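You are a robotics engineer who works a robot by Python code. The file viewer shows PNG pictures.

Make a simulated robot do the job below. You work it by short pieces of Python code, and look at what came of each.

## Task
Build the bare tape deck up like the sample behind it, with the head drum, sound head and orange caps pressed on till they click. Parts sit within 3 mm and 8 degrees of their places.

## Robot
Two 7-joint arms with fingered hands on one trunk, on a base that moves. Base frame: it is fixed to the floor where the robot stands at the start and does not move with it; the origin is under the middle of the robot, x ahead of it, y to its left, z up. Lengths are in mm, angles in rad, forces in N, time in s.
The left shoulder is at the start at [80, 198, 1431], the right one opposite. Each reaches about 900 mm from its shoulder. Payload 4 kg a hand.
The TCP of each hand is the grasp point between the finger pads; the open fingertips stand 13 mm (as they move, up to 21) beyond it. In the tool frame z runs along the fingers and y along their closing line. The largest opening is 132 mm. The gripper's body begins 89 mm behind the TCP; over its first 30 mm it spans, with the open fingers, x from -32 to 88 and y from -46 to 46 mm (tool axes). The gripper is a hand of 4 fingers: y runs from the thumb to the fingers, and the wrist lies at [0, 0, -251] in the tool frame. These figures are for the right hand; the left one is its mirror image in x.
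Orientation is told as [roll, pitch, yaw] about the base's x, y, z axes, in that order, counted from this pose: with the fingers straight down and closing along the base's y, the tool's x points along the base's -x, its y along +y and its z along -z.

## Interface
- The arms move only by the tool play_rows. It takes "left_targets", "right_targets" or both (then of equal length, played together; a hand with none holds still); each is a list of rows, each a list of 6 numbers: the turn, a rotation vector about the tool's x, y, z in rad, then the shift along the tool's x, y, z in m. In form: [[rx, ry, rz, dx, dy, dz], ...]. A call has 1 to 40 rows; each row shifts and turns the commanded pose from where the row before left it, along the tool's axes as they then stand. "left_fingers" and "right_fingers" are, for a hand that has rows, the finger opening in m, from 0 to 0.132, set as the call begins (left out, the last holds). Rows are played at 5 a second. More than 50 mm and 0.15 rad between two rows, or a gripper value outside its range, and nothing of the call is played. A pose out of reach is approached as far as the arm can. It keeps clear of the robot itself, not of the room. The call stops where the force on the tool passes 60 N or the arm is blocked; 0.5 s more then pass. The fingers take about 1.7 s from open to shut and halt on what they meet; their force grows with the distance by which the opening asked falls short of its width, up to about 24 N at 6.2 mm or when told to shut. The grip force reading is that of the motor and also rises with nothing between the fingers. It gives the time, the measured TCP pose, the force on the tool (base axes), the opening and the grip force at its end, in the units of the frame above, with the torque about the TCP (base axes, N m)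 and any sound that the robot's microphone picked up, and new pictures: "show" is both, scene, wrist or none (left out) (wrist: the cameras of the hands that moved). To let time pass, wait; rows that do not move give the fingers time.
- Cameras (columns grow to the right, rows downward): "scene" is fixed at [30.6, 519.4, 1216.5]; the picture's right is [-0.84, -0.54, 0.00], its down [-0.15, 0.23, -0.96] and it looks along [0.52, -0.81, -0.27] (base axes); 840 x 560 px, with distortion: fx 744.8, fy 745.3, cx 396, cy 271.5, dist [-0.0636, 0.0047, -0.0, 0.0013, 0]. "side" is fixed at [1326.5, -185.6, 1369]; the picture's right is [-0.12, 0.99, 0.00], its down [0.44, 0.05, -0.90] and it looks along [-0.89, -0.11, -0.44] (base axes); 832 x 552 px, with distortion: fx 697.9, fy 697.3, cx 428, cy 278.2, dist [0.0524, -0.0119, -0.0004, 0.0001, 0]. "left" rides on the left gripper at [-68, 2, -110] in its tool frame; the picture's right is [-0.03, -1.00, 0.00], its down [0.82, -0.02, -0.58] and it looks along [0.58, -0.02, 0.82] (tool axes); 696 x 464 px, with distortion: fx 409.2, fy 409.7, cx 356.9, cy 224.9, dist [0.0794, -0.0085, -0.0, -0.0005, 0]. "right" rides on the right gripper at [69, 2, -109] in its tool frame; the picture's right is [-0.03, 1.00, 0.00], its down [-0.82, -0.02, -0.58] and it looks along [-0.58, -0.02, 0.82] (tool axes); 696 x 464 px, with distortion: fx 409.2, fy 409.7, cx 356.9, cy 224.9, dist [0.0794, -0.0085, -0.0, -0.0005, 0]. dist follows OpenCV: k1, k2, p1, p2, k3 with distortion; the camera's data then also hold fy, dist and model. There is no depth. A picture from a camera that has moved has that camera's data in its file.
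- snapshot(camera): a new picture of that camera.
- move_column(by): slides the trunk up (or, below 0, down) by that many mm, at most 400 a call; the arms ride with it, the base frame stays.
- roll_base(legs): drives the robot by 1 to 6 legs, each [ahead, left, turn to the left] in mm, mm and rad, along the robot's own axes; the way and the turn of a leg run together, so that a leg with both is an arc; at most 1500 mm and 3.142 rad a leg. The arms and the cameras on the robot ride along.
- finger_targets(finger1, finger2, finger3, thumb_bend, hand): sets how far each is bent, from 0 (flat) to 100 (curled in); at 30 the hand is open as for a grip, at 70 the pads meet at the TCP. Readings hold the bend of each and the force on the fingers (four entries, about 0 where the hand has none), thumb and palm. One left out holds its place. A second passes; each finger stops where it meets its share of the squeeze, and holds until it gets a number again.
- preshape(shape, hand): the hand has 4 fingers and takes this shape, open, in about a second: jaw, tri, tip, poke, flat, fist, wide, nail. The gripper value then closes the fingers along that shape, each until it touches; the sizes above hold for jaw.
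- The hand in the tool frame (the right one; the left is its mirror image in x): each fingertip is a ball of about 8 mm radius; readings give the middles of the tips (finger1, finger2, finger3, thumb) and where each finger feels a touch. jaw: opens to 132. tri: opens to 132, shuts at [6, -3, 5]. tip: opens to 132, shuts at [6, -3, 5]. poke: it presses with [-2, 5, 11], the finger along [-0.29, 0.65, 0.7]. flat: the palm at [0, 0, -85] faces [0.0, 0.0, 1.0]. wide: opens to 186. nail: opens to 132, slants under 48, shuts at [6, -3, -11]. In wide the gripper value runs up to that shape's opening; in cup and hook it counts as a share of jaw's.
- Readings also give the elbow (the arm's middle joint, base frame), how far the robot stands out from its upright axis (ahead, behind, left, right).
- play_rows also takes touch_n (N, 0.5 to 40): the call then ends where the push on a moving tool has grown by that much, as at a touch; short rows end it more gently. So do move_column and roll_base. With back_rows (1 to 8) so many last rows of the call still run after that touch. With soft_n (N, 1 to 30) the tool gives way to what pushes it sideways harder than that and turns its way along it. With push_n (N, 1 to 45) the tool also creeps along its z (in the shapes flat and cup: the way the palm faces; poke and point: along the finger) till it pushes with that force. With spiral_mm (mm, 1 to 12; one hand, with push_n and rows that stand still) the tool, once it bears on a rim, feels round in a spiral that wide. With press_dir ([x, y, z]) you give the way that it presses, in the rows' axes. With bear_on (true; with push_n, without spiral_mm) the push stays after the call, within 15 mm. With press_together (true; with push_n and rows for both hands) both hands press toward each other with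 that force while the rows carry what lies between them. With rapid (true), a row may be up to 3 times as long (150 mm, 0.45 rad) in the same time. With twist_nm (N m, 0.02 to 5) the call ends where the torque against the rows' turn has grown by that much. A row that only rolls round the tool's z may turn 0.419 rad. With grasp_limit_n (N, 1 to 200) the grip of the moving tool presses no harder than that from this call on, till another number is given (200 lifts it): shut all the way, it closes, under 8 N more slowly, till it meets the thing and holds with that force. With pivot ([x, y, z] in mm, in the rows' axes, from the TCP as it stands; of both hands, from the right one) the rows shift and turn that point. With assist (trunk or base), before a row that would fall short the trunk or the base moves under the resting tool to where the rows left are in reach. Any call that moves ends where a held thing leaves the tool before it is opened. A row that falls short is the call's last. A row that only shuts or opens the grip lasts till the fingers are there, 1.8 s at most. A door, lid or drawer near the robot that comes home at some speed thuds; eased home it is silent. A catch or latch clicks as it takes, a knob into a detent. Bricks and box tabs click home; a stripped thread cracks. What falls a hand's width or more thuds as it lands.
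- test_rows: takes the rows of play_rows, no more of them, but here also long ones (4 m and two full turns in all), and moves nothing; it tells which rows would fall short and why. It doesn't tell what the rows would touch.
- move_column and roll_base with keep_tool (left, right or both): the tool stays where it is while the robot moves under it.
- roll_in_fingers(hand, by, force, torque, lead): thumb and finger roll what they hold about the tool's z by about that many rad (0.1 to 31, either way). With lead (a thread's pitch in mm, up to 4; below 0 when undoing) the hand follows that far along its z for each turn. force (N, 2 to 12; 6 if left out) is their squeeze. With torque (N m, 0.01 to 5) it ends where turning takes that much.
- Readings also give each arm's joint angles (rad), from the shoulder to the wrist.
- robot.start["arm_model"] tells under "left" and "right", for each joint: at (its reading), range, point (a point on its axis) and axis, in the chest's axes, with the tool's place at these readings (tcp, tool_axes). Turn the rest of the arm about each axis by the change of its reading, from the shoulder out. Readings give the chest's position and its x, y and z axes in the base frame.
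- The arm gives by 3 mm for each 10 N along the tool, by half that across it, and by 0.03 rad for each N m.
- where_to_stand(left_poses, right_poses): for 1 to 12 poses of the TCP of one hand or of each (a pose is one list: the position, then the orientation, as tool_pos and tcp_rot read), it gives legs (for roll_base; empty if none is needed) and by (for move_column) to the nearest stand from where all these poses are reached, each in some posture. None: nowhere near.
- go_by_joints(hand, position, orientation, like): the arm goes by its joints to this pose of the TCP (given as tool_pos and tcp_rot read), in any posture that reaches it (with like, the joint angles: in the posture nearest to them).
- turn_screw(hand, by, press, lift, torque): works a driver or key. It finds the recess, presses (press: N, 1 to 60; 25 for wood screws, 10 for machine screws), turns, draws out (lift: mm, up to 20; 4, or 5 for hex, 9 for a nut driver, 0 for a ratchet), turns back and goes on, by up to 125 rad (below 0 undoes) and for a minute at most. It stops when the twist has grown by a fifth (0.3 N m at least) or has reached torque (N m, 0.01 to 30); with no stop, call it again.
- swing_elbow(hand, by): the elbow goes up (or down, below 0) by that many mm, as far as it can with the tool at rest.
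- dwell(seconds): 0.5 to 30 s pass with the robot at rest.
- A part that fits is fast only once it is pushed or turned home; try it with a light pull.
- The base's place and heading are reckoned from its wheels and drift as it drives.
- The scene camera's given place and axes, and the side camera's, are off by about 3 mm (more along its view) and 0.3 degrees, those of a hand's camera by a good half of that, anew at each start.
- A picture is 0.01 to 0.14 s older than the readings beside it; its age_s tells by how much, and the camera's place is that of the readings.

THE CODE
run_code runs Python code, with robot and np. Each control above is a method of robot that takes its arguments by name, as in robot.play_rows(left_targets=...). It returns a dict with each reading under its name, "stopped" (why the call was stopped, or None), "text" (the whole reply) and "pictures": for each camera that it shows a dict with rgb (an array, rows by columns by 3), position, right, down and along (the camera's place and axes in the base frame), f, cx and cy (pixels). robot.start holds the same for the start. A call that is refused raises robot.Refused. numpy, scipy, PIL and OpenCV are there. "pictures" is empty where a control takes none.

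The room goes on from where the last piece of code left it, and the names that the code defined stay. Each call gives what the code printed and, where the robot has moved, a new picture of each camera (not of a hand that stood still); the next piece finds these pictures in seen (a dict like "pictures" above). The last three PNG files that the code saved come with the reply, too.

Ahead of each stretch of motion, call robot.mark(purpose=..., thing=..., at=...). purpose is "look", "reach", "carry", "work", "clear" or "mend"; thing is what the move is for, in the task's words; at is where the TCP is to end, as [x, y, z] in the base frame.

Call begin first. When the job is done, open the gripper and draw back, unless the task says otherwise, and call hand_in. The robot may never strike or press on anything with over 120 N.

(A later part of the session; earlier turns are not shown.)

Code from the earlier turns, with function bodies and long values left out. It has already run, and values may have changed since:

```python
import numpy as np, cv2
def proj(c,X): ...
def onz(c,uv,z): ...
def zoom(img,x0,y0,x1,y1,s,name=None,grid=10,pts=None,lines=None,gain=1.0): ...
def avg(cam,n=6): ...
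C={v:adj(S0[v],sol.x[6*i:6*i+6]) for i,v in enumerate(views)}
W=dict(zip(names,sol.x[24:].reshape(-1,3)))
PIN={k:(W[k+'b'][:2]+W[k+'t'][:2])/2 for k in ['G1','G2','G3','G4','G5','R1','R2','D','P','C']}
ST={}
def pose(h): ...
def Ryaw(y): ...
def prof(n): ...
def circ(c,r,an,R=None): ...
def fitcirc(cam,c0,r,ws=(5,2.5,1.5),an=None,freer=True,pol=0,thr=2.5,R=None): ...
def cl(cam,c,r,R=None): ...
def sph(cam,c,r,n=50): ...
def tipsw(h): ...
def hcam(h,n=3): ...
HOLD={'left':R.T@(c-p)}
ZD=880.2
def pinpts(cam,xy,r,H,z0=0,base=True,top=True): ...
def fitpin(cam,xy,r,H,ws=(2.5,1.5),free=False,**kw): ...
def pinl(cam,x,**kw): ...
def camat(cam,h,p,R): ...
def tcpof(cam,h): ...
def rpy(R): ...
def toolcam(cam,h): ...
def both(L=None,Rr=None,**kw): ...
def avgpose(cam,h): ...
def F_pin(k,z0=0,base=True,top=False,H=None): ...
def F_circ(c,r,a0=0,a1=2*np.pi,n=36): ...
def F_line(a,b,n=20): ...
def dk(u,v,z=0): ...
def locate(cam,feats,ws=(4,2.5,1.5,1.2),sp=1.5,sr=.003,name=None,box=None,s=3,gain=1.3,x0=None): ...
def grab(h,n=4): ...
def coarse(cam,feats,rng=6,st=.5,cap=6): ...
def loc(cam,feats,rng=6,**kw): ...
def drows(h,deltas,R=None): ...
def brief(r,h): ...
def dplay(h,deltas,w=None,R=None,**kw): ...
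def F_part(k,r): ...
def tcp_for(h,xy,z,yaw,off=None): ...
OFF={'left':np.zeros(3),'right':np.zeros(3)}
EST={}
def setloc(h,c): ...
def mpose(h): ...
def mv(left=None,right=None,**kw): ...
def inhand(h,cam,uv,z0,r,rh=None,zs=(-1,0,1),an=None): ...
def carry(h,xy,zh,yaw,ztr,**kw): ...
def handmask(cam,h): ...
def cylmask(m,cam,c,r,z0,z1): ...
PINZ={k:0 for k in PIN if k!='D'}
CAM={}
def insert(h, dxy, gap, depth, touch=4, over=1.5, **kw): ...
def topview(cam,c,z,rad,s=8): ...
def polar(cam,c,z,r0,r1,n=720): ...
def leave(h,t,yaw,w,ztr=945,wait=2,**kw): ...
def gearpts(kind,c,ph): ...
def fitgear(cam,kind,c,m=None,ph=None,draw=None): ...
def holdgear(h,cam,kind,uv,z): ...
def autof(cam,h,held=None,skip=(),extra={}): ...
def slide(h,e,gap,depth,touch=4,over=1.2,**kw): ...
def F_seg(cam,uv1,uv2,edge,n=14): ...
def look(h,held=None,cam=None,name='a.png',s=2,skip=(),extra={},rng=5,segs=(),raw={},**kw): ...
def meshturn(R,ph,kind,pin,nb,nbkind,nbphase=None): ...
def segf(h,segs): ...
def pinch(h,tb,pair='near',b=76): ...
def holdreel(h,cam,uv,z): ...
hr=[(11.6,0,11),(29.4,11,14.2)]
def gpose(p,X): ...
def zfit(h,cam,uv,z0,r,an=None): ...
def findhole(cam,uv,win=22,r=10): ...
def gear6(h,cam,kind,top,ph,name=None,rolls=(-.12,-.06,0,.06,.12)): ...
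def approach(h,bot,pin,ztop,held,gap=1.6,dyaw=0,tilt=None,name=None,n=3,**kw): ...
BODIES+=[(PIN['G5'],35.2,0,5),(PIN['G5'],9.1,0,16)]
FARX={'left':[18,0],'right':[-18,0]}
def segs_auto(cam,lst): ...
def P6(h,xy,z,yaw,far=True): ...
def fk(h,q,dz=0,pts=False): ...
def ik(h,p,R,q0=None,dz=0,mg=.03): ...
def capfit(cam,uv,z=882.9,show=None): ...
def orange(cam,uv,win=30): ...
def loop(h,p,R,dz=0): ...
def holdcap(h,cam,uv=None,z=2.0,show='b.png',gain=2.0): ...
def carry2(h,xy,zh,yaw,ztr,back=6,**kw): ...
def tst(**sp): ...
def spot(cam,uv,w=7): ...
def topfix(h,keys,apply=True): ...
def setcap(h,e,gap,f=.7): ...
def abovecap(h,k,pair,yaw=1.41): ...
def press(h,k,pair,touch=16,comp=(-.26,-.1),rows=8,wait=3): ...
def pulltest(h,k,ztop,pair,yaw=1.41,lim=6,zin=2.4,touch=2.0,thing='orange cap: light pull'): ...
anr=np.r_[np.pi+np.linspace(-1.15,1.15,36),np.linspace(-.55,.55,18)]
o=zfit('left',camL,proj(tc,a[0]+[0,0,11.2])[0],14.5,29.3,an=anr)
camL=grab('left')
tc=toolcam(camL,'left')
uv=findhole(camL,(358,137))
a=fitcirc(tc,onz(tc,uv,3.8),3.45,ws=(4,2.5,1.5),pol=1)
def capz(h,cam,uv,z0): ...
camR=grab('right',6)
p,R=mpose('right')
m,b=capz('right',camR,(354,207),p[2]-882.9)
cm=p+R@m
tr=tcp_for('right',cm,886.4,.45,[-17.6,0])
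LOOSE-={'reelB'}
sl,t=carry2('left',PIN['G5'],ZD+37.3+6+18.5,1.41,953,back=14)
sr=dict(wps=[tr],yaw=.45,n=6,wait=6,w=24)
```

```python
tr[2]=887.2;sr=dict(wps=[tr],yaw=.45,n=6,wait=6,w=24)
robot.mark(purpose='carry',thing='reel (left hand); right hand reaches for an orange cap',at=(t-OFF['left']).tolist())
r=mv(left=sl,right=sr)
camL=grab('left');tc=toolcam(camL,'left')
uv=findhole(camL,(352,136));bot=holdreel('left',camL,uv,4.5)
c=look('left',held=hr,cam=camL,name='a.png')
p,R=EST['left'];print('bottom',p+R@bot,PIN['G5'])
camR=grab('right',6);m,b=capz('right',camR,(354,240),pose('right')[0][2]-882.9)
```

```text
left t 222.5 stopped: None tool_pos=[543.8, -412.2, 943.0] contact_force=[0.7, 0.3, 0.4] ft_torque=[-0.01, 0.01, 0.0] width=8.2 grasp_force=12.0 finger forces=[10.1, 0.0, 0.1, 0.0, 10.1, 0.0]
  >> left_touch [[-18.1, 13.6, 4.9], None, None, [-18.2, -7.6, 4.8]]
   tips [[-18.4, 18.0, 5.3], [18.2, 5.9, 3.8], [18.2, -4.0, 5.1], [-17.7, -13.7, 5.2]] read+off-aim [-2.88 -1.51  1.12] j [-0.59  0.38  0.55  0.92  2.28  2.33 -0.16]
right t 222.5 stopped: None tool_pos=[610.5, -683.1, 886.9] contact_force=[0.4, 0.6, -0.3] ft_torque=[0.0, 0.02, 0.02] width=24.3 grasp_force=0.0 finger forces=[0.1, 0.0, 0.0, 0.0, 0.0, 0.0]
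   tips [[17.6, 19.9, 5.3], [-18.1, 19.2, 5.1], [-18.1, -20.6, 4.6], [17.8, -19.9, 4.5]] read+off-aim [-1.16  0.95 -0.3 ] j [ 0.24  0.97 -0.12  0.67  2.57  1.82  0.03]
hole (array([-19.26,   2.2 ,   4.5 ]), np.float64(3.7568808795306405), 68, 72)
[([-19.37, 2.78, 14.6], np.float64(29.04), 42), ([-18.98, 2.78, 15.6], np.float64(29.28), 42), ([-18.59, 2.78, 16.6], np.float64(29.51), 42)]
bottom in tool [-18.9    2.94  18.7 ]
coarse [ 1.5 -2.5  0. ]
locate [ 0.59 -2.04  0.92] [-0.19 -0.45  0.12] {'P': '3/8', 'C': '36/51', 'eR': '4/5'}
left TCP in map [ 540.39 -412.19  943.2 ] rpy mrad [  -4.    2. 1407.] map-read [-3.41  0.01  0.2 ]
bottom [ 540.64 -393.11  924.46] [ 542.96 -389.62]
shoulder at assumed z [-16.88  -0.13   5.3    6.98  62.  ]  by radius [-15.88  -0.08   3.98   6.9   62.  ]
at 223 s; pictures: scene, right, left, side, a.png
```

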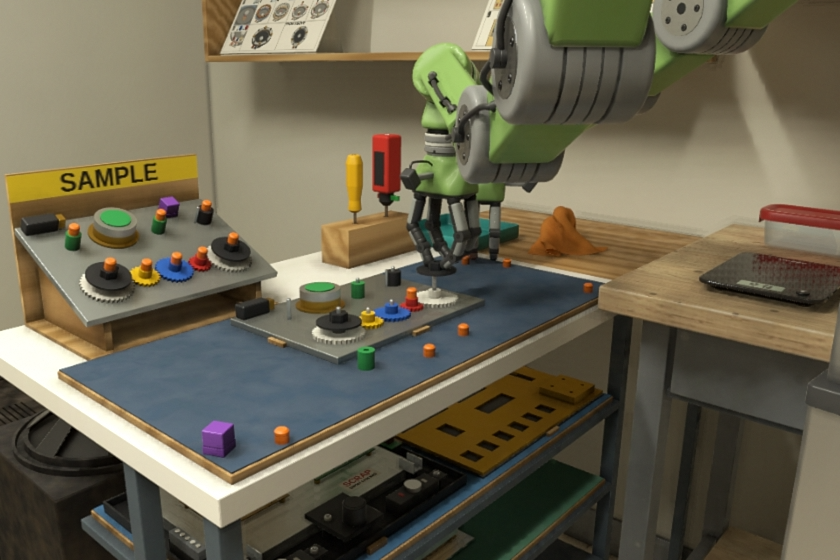

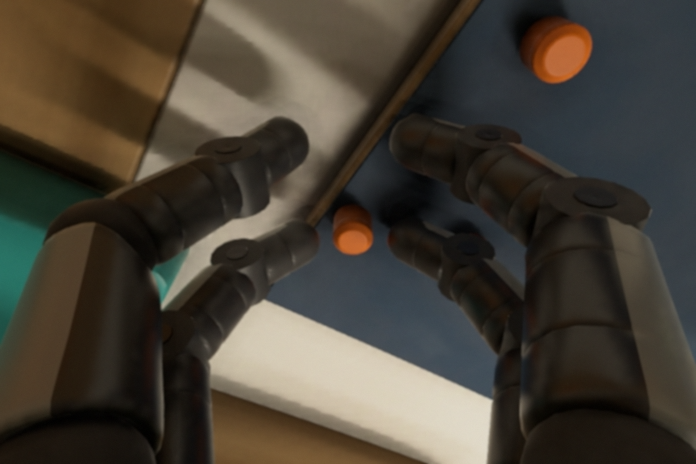

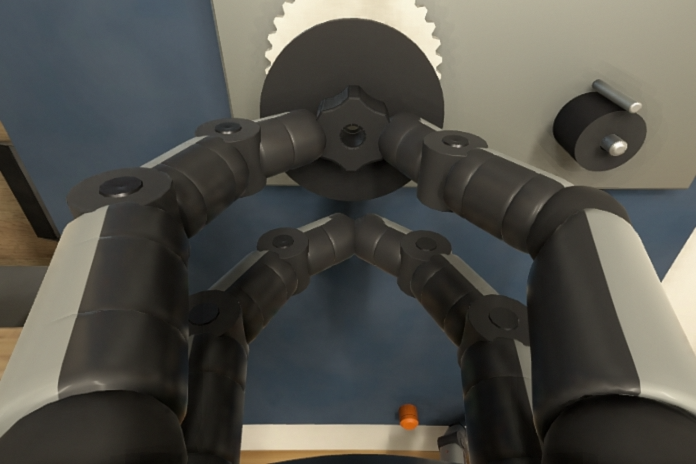

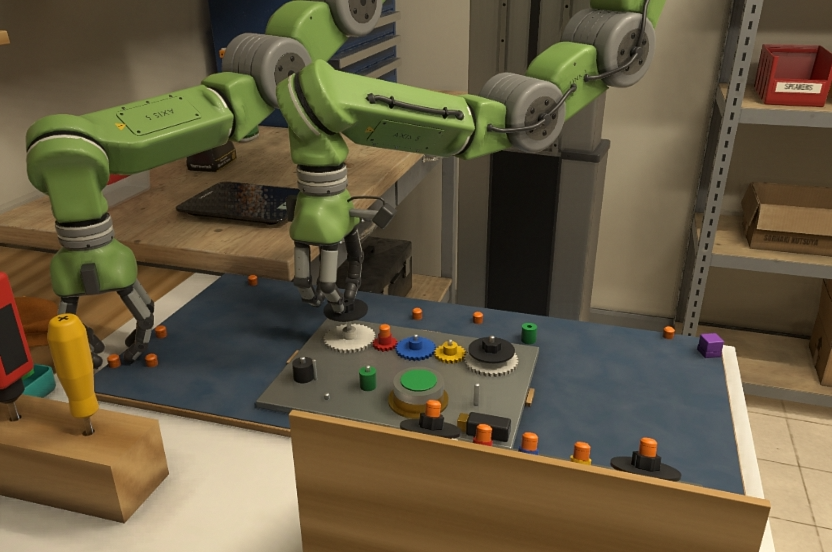

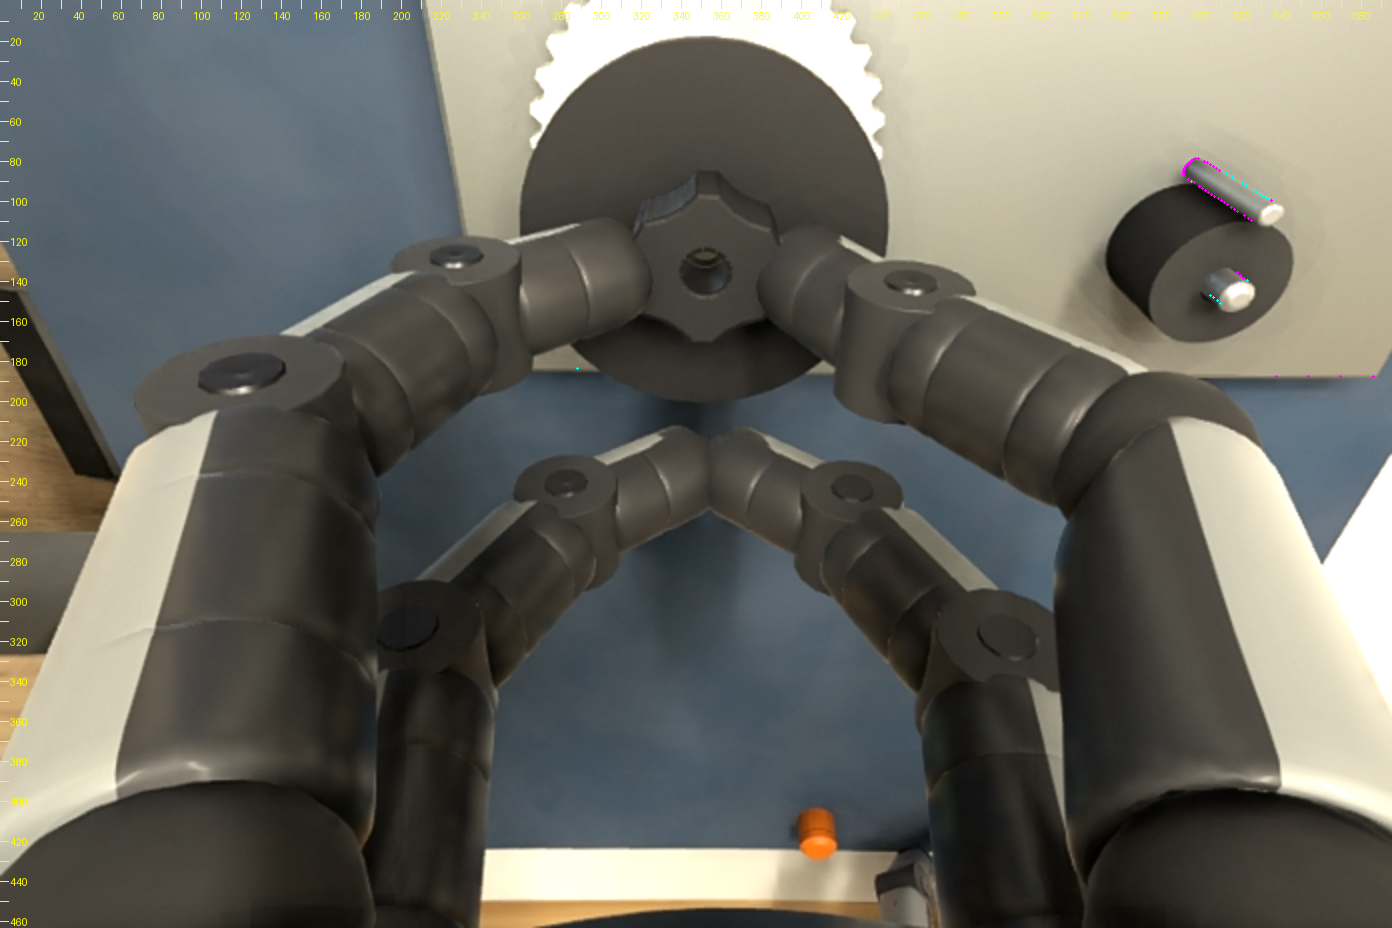

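```python
sg=[((212,6),(231,112),'N'),((565,187),(685,188),'R'),((416,186),(418,186),'R')][:2]
c=look('left',held=hr,cam=camL,name=None,segs=sg);topfix('left',['P','C'],apply=False)
robot.mark(purpose='carry',thing='reel',at=(tcp_for('left',PIN['G5'],ZD+16+18.7,1.41,bot)-OFF['left']).tolist())
p,R=EST['left'];b=p+R@bot;d=PIN['G5']-b[:2];print(d)
e,gap=approach('left',bot,b[:2]+.8*d,ZD+37.3,hr,gap=2.2,name='a.png',segs=[((214,6),(232,112),'N'),((570,196),(685,197),'R')])
p,R=EST['left'];b=p+R@bot;e=PIN['G5']-b[:2];print('e',e);topfix('left',['P','C'],apply=False)
```

```text
coarse [ 0.  -0.5  0. ]
locate [-0.39 -0.19  1.06] [0.5  0.24 0.23] {'P': '3/8', 'C': '36/51', 'eR': '4/5', 's0N': '14/14', 's1R': '8/14'}
left TCP in map [ 540.36 -412.19  943.4 ] rpy mrad [  -3.    1. 1407.] map-read [-3.44  0.01  0.4 ]
tops {'P': [-0.88, 1.61], 'C': [0.11, 0.92]}
[2.36 3.47]
left t 223.6 stopped: None tool_pos=[546.1, -408.6, 938.7] contact_force=[0.1, 0.4, 0.5] ft_torque=[-0.02, -0.04, -0.01] width=8.2 grasp_force=11.9 finger forces=[10.2, 0.1, 0.0, 0.0, 10.1, 0.0]
  >> left_touch [[-18.7, 13.1, 5.5], None, None, [-18.2, -7.0, 5.2]]
   tips [[-18.4, 18.0, 5.3], [18.2, 5.9, 3.8], [18.2, -4.0, 5.1], [-17.7, -13.7, 5.2]] read+off-aim [0.41 0.82 0.67] j [-0.58  0.38  0.53  0.92  2.29  2.31 -0.16]
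coarse [0.5 0.  0. ]
locate [ 0.51 -0.34  0.03] [ 1.77 -0.98 -1.67] {'P': '4/8', 'C': '36/51', 'eR': '7/9', 's0N': '14/14', 's1R': '9/14'}
left TCP in map [ 543.16 -408.69  938.48] rpy mrad [  -4.   -1. 1404.] map-read [-2.94 -0.09 -0.22]
left to correct [-1.   -0.75] gap 2.3
e [-0.52 -0.06]
tops {'P': [-1.01, 1.73], 'C': [0.0, 0.95]}
at 224 s; pictures: scene, left, side, a.png
```

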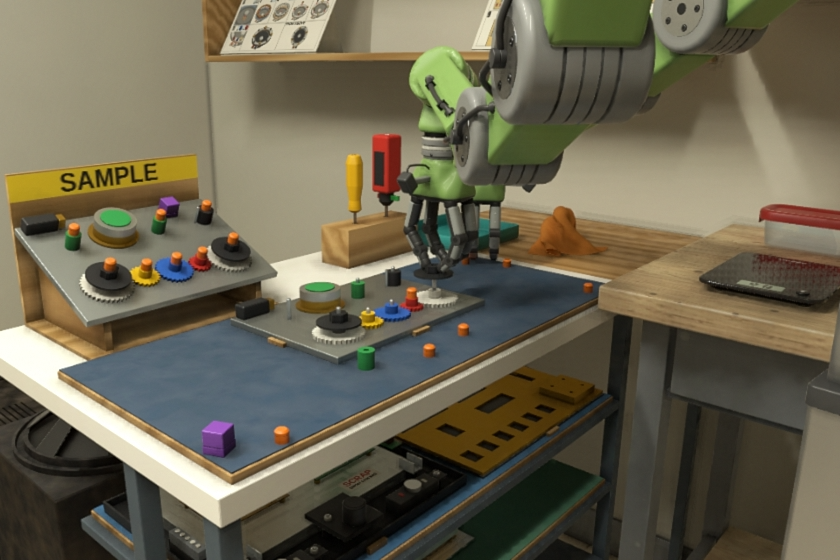

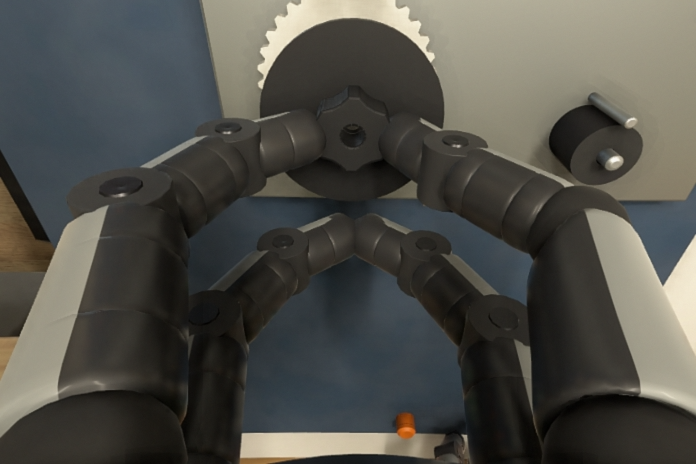

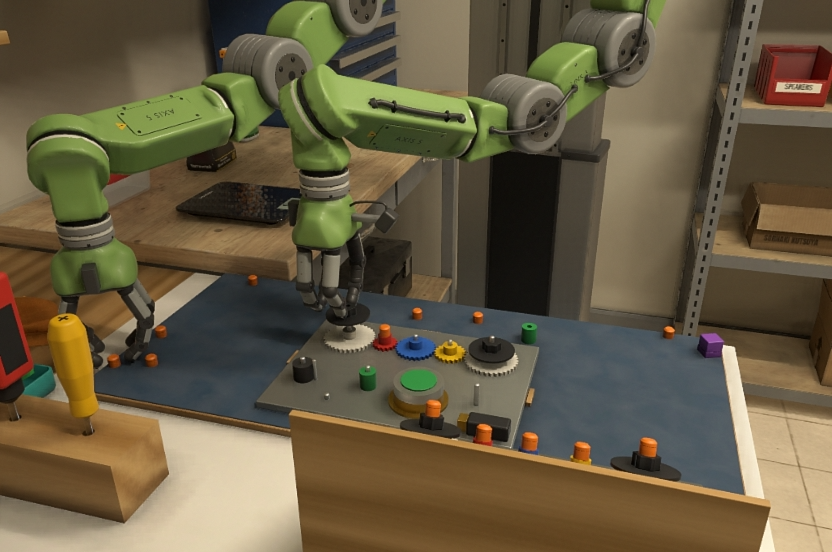

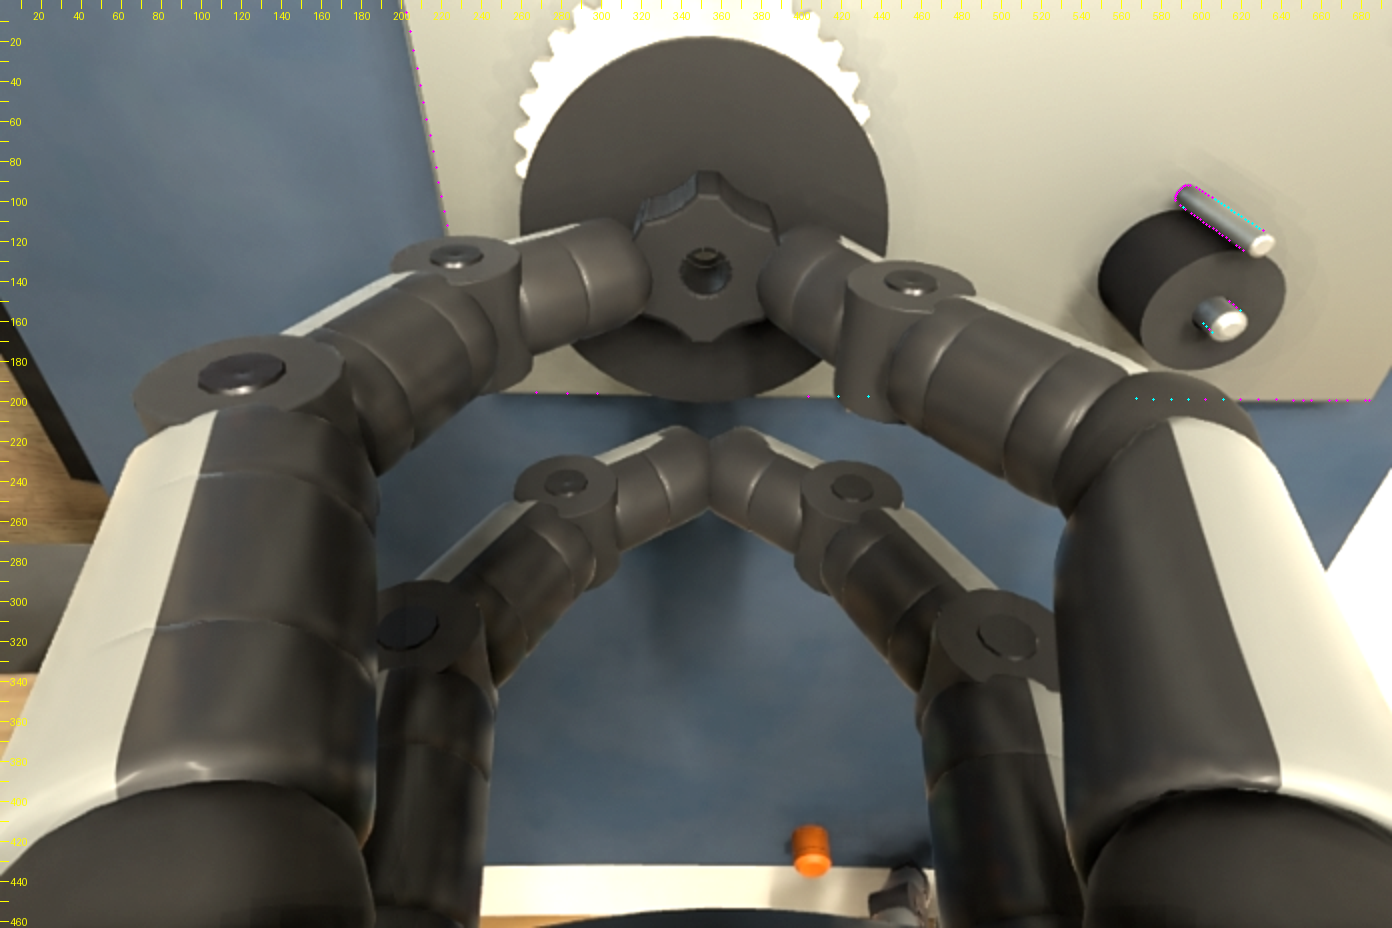

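```python
r=slide('left',e*.7+[0,.15],gap,21.25)
camL=grab('left');zoom(camL['rgb'],230,0,480,230,4,'a.png',gain=1.4)
```

```text
t 225.0 stopped: stopped in row 5 (left hand): the force on the tool changed by as much as was asked; the commanded pose now lies on the row's line, as far along as the tool got tool_pos=[546.2, -407.0, 934.5] contact_force=[-0.1, 0.2, -0.6] ft_torque=[-0.03, -0.01, 0.02] width=8.6 grasp_force=11.8 finger forces=[11.4, 0.0, 0.1, 0.0, 9.9, 0.0]
  >> left_touch [[-17.2, 13.4, 4.8], None, None, [-17.3, -6.7, 5.0]]
  >> stopped in row 5 (left hand) the force on the tool changed by as much as was asked; the commanded pose now lies on the row's line, as far along as the tool got
went down 4.2 of 23.5 rows 10
at 225 s; pictures: scene, left, side, a.png
```

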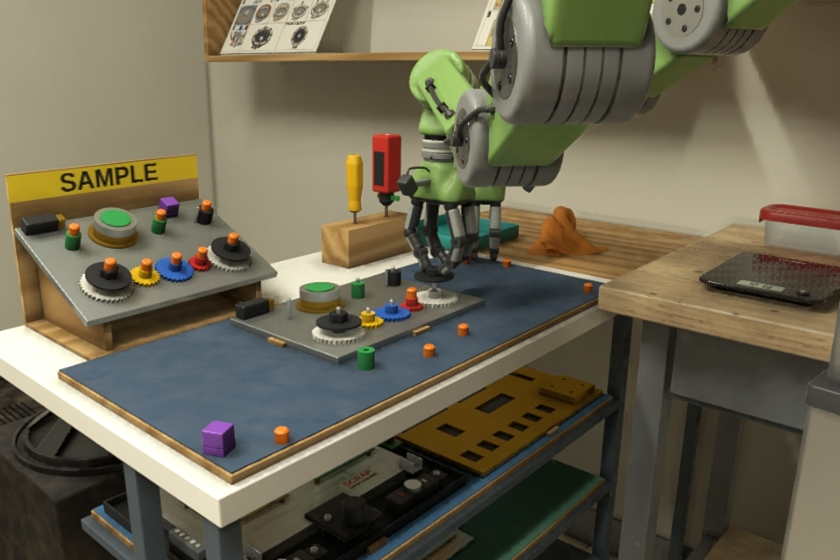

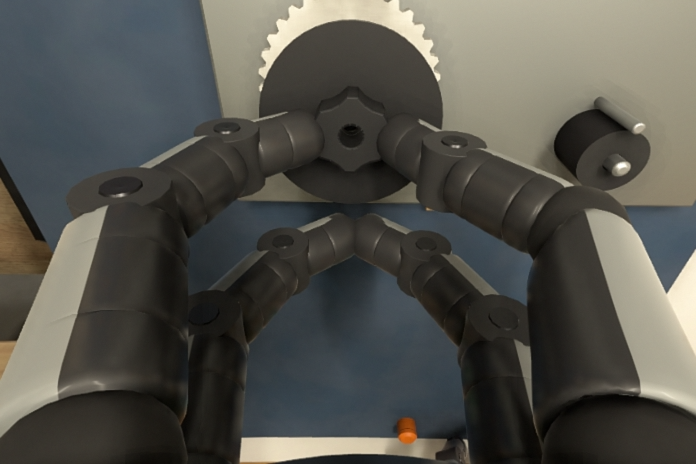

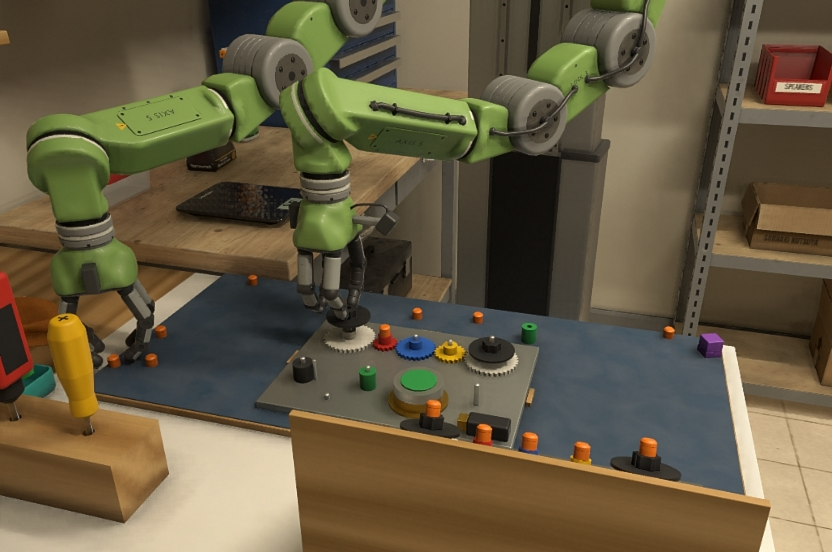

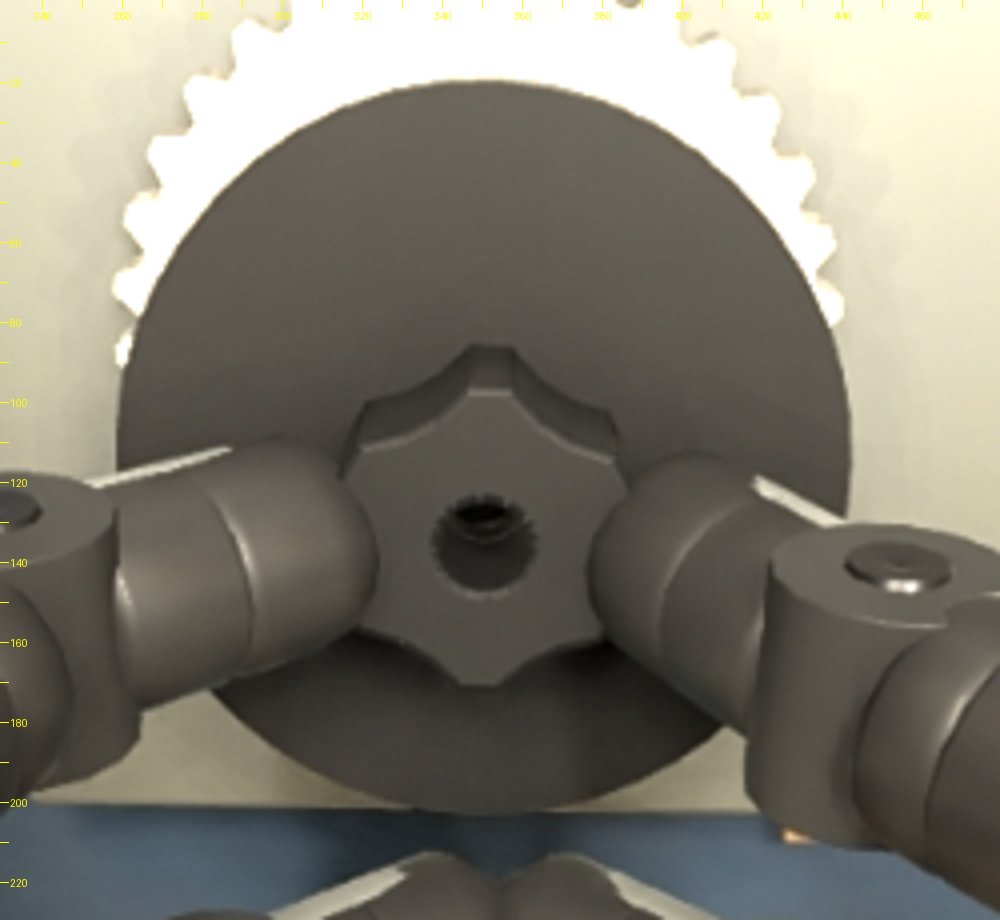

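```python
uv=findhole(camL,(351,136));bot=holdreel('left',camL,uv,4.5)
c=look('left',held=hr,cam=camL,name='a.png',segs=[((203,6),(222,112),'N'),((630,205),(688,206),'R'),((240,201),(300,202),'R')])
p,R=EST['left'];b=p+R@bot;print('bottom',b,'e',PIN['G5']-b[:2],'above pin top',b[2]-ZD-37.3)
img,rs,an=polar(CAM['left'],PIN['G5'],ZD+4.8,30,39)
g=img.astype(float).sum(2);ed=np.argmin(np.gradient(cv2.GaussianBlur(g,(0,0),1.5),axis=0),0);rr=rs[ed]
for a0 in range(0,180,15):
    k=(np.degrees(an)>=a0)&(np.degrees(an)<a0+15);print(a0,round(np.percentile(rr[k],90),2),end='; ')
```

```text
hole (array([-19.23,   2.75,   4.5 ]), np.float64(3.714267199877967), 59, 72)
[([-18.65, 3.01, 14.6], np.float64(29.31), 33), ([-18.25, 3.01, 15.6], np.float64(29.54), 33), ([-19.2, 2.84, 16.6], np.float64(28.48), 34)]
bottom in tool [-17.97   3.09  18.7 ]
coarse [ 0. -1.  0.]
locate [-0.35 -0.94  1.51] [ 2.54 -0.17 -0.68] {'P': '4/8', 'C': '33/51', 'eR': '7/9', 's0N': '14/14', 's1R': '14/14', 's2R': '14/14'}
left TCP in map [ 542.33 -408.09  934.96] rpy mrad [  -4.   -1. 1405.] map-read [-3.87 -1.09  0.46]
bottom [ 542.32 -389.84  916.27] e [0.64 0.22] above pin top -1.231924560541799
0 33.4; 15 33.4; 30 38.24; 45 36.7; 60 31.82; 75 30.2; 90 32.11; 105 37.2; 120 38.16; 135 35.4; 150 35.7; 165 35.8;
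at 225 s; pictures: a.png
```

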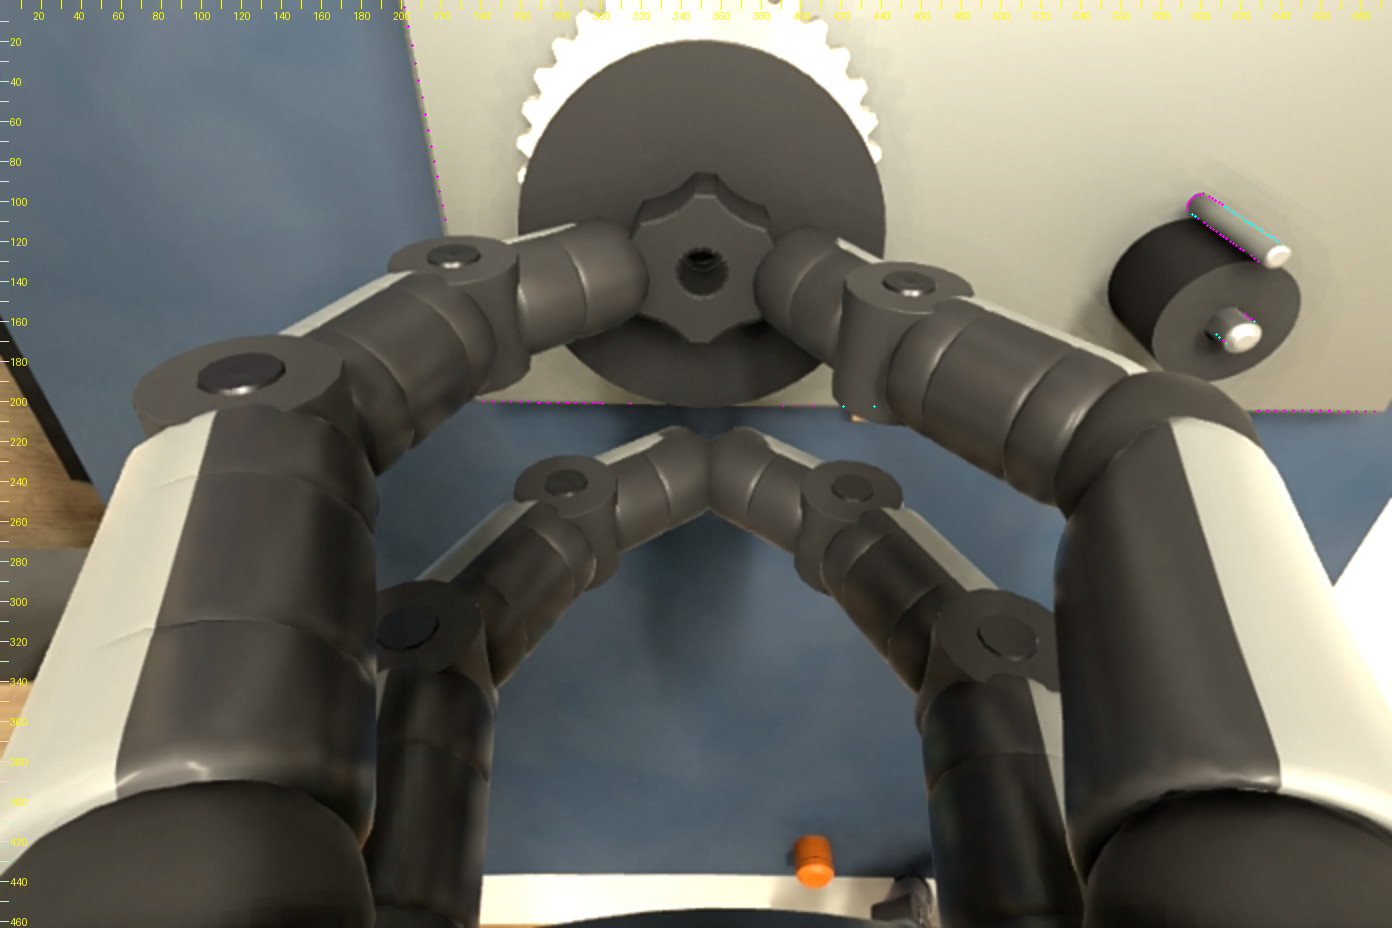

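```python
sd=avg('side',12);sc=avg('scene',12);p,R=EST['left']
an=np.linspace(0,6.29,60)
for nm,im,fn in(('side',sd,'a.png'),('scene',sc,'b.png')):
    cam=C[nm];u,v=proj(cam,np.r_[PIN['G5'],ZD+30])[0].round().astype(int)
    L=[proj(cam,circ(np.r_[PIN['G5'],b[2]+3],29.3,an)),proj(cam,circ(np.r_[PIN['G5'],ZD+16.05],9.05,an)),proj(cam,np.array([np.r_[PIN['G5'],ZD+16],np.r_[PIN['G5'],ZD+37.3]]))]
    zoom(im['rgb'],u-32,v-26,u+32,v+24,16,fn,gain=1.6,lines=L)
zoom(camL['rgb'],330,115,372,157,22,'c.png',gain=3)
```

```text
at 225 s; pictures: a.png, b.png, c.png
```

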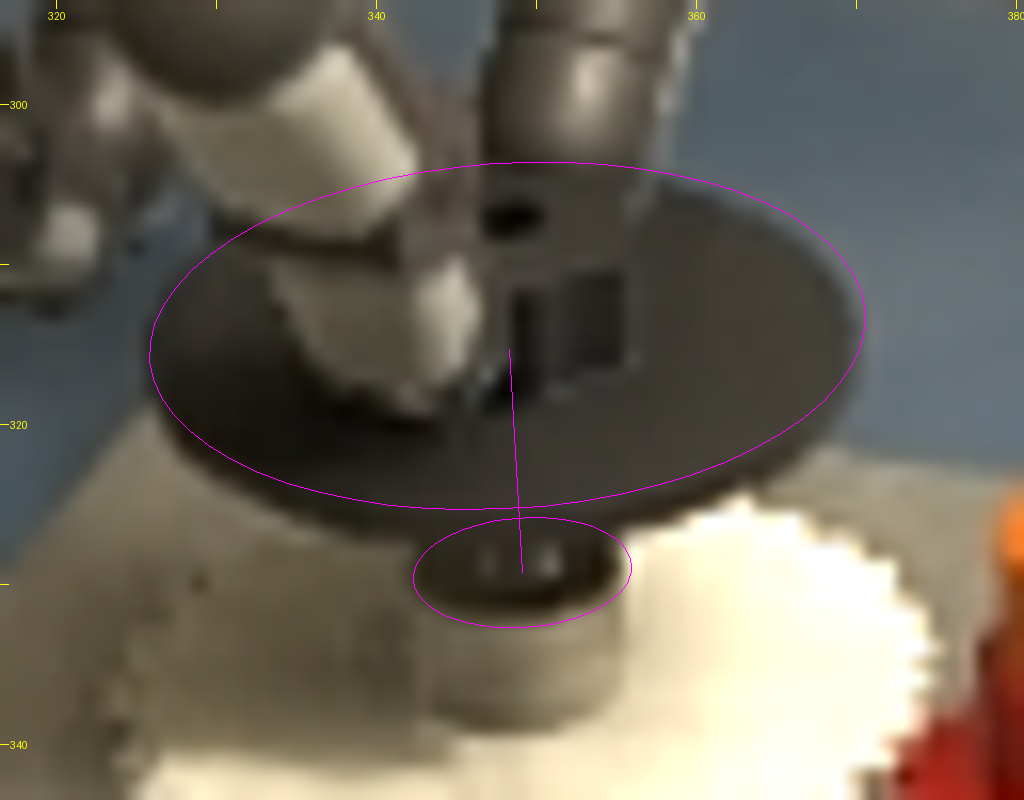

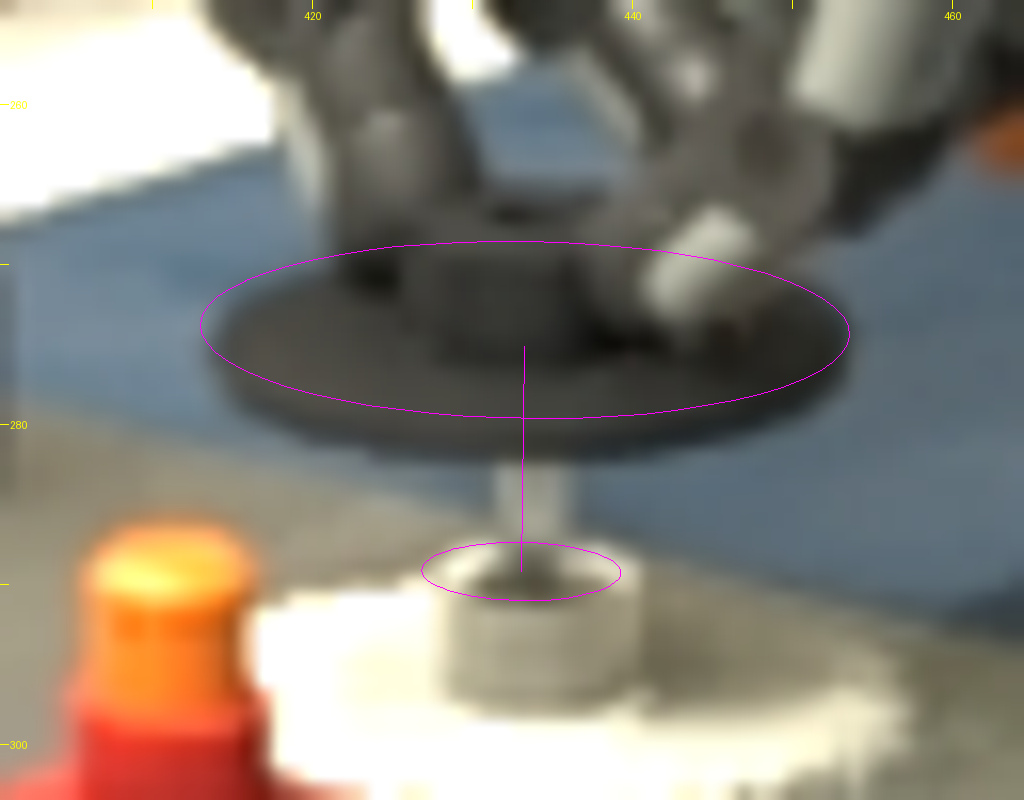

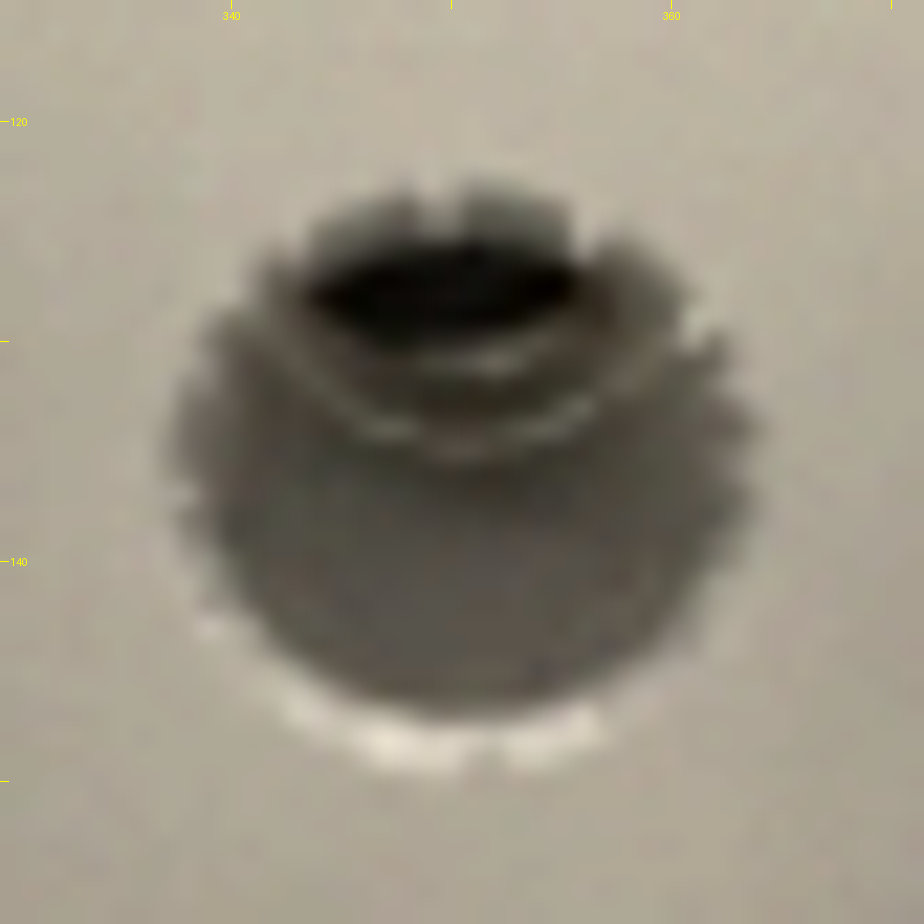

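```python
z0=pose('left')[0][2]
r=dplay('left',[[.2,-.5,-1],[0,-.2,-2]]+[[0,0,-3.5]]*4+[[0,0,-1.5]]*3,R=mpose('left')[1],touch_n=5);EST.pop('left',None);print('down',z0-pose('left')[0][2])
camL=grab('left');zoom(camL['rgb'],230,0,480,230,4,'a.png',gain=1.4)
```

```text
t 227.1 stopped: None tool_pos=[546.3, -408.4, 914.8] contact_force=[-2.2, -0.5, 2.0] ft_torque=[0.05, 0.02, 0.04] width=8.6 grasp_force=12.1 finger forces=[14.1, 0.0, 0.0, 0.0, 9.8, 0.0]
  >> left_touch [[-18.8, 13.9, 6.2], None, None, [-18.2, -6.2, 5.0]]
down 19.700000000000045
at 227 s; pictures: scene, left, side, a.png
```

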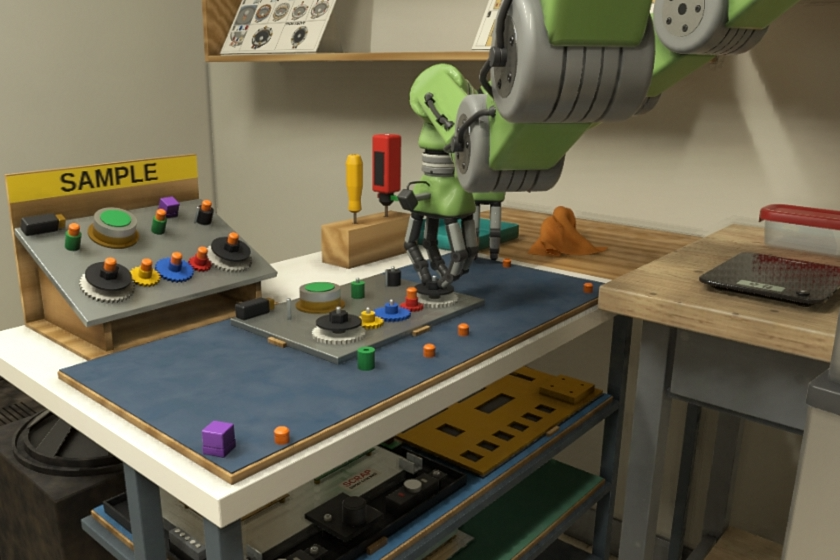

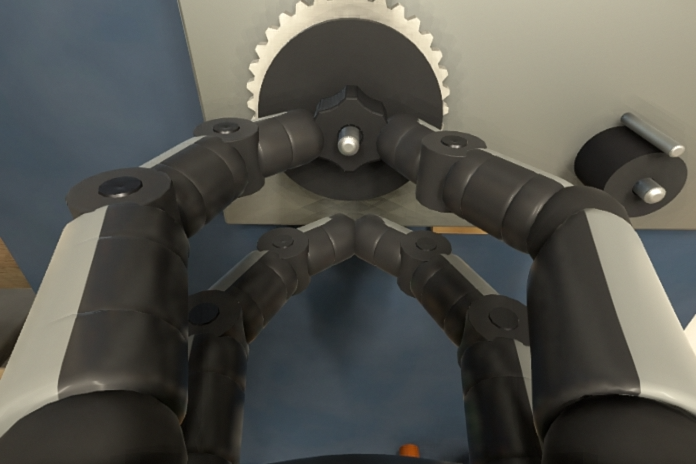

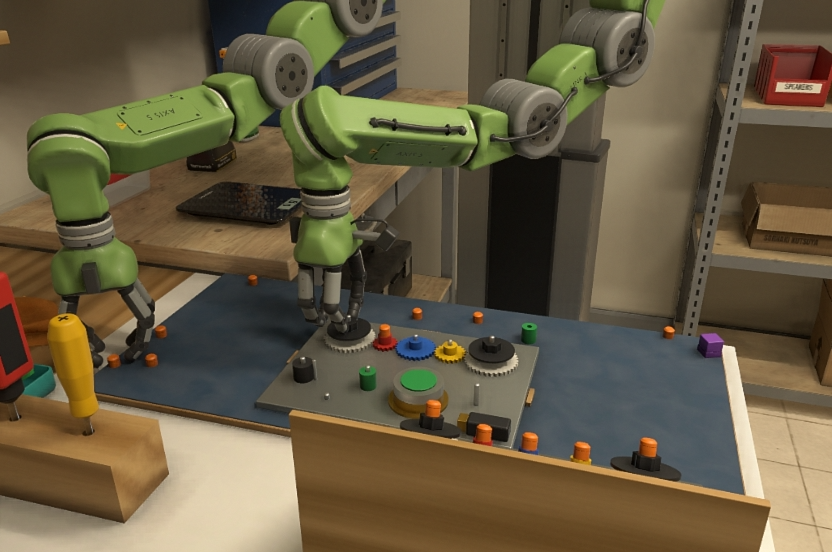

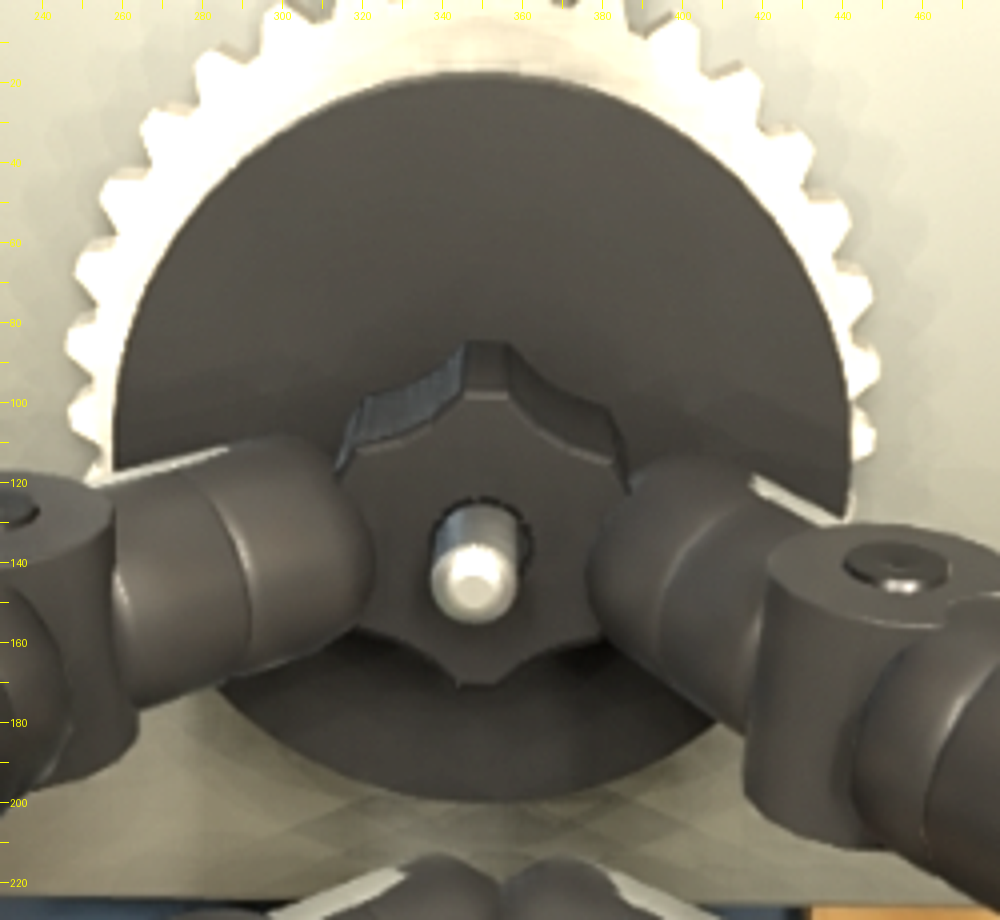

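```python
PINZ['G5']=30.3;BODIES+=[(PIN['G5'],29.3,16,19.2),(PIN['G5'],11.5,16,30.3)]
EST.clear();OFF['left']=np.array([-3.6,0.8,0.3])
tl=tcp_for('left',W['greenB'],914,1.41,FARX['left']);sl=leave('left',tl,1.41,30,ztr=946)
p,R=mpose('right');sr=dict(wps=[p+R@np.array([1.1,0,0])+[0,0,-.7]],yaw=.45,n=1,w=0)
robot.mark(purpose='reach',thing='green roller (left hand); orange cap (right hand)',at=(tl-OFF['left']).tolist())
r=mv(left=sl,right=sr,grasp_limit_n=9)
camR=grab('right',6);bot=holdcap('right',camR,z=2.2,show='c.png',gain=2)
camL=grab('left');c=look('left',cam=camL,name='a.png')
```

```text
left t 230.7 stopped: None tool_pos=[504.0, -135.3, 912.2] contact_force=[0.3, 0.5, 0.9] ft_torque=[0.0, 0.0, 0.0] width=30.6 grasp_force=0.0 finger forces=[0.0, 0.0, 0.0, 0.1, 0.0, 0.0]
   tips [[-17.7, 22.8, 5.5], [18.2, 23.2, 5.2], [17.5, -23.2, 4.9], [-18.4, -23.4, 5.1]] read+off-aim [ 0.36 -0.95 -1.5 ] j [-0.11 -0.5   0.96  1.47  2.17  2.49 -0.76]
right t 230.7 stopped: None tool_pos=[609.6, -684.2, 888.4] contact_force=[-0.3, -1.4, -0.2] ft_torque=[0.02, 0.01, 0.0] width=0.0 grasp_force=8.8 finger forces=[0.1, 8.1, 8.1, 0.1, 0.1, 0.1]
  >> right_touch [None, [-17.8, 6.9, 4.3], [-18.1, -7.3, 5.3], None]
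   tips [[18.0, 8.9, 5.3], [-18.4, 12.2, 5.0], [-18.3, -12.3, 5.0], [17.7, -2.5, 5.1]] read+off-aim [ 0.79 -0.32  1.5 ] j [ 0.24  0.96 -0.12  0.68  2.57  1.83  0.03]
top [-17.79   0.17   2.2 ] 5.17 15 base [-16.96  -0.1   14.75] 30 lean deg [ 3.8 -1.2]
coarse [0.5 0.5 0. ]
locate [0.22 1.24 1.09] [-0.27 -0.67  2.29] {'greenB': '22/24', 'eN': '6/17'}
left TCP in map [ 500.64 -132.55  913.3 ] rpy mrad [   4.    3. 1409.] map-read [-3.36  2.75  1.1 ]
at 231 s; pictures: scene, right, left, side, c.png, a.png
```

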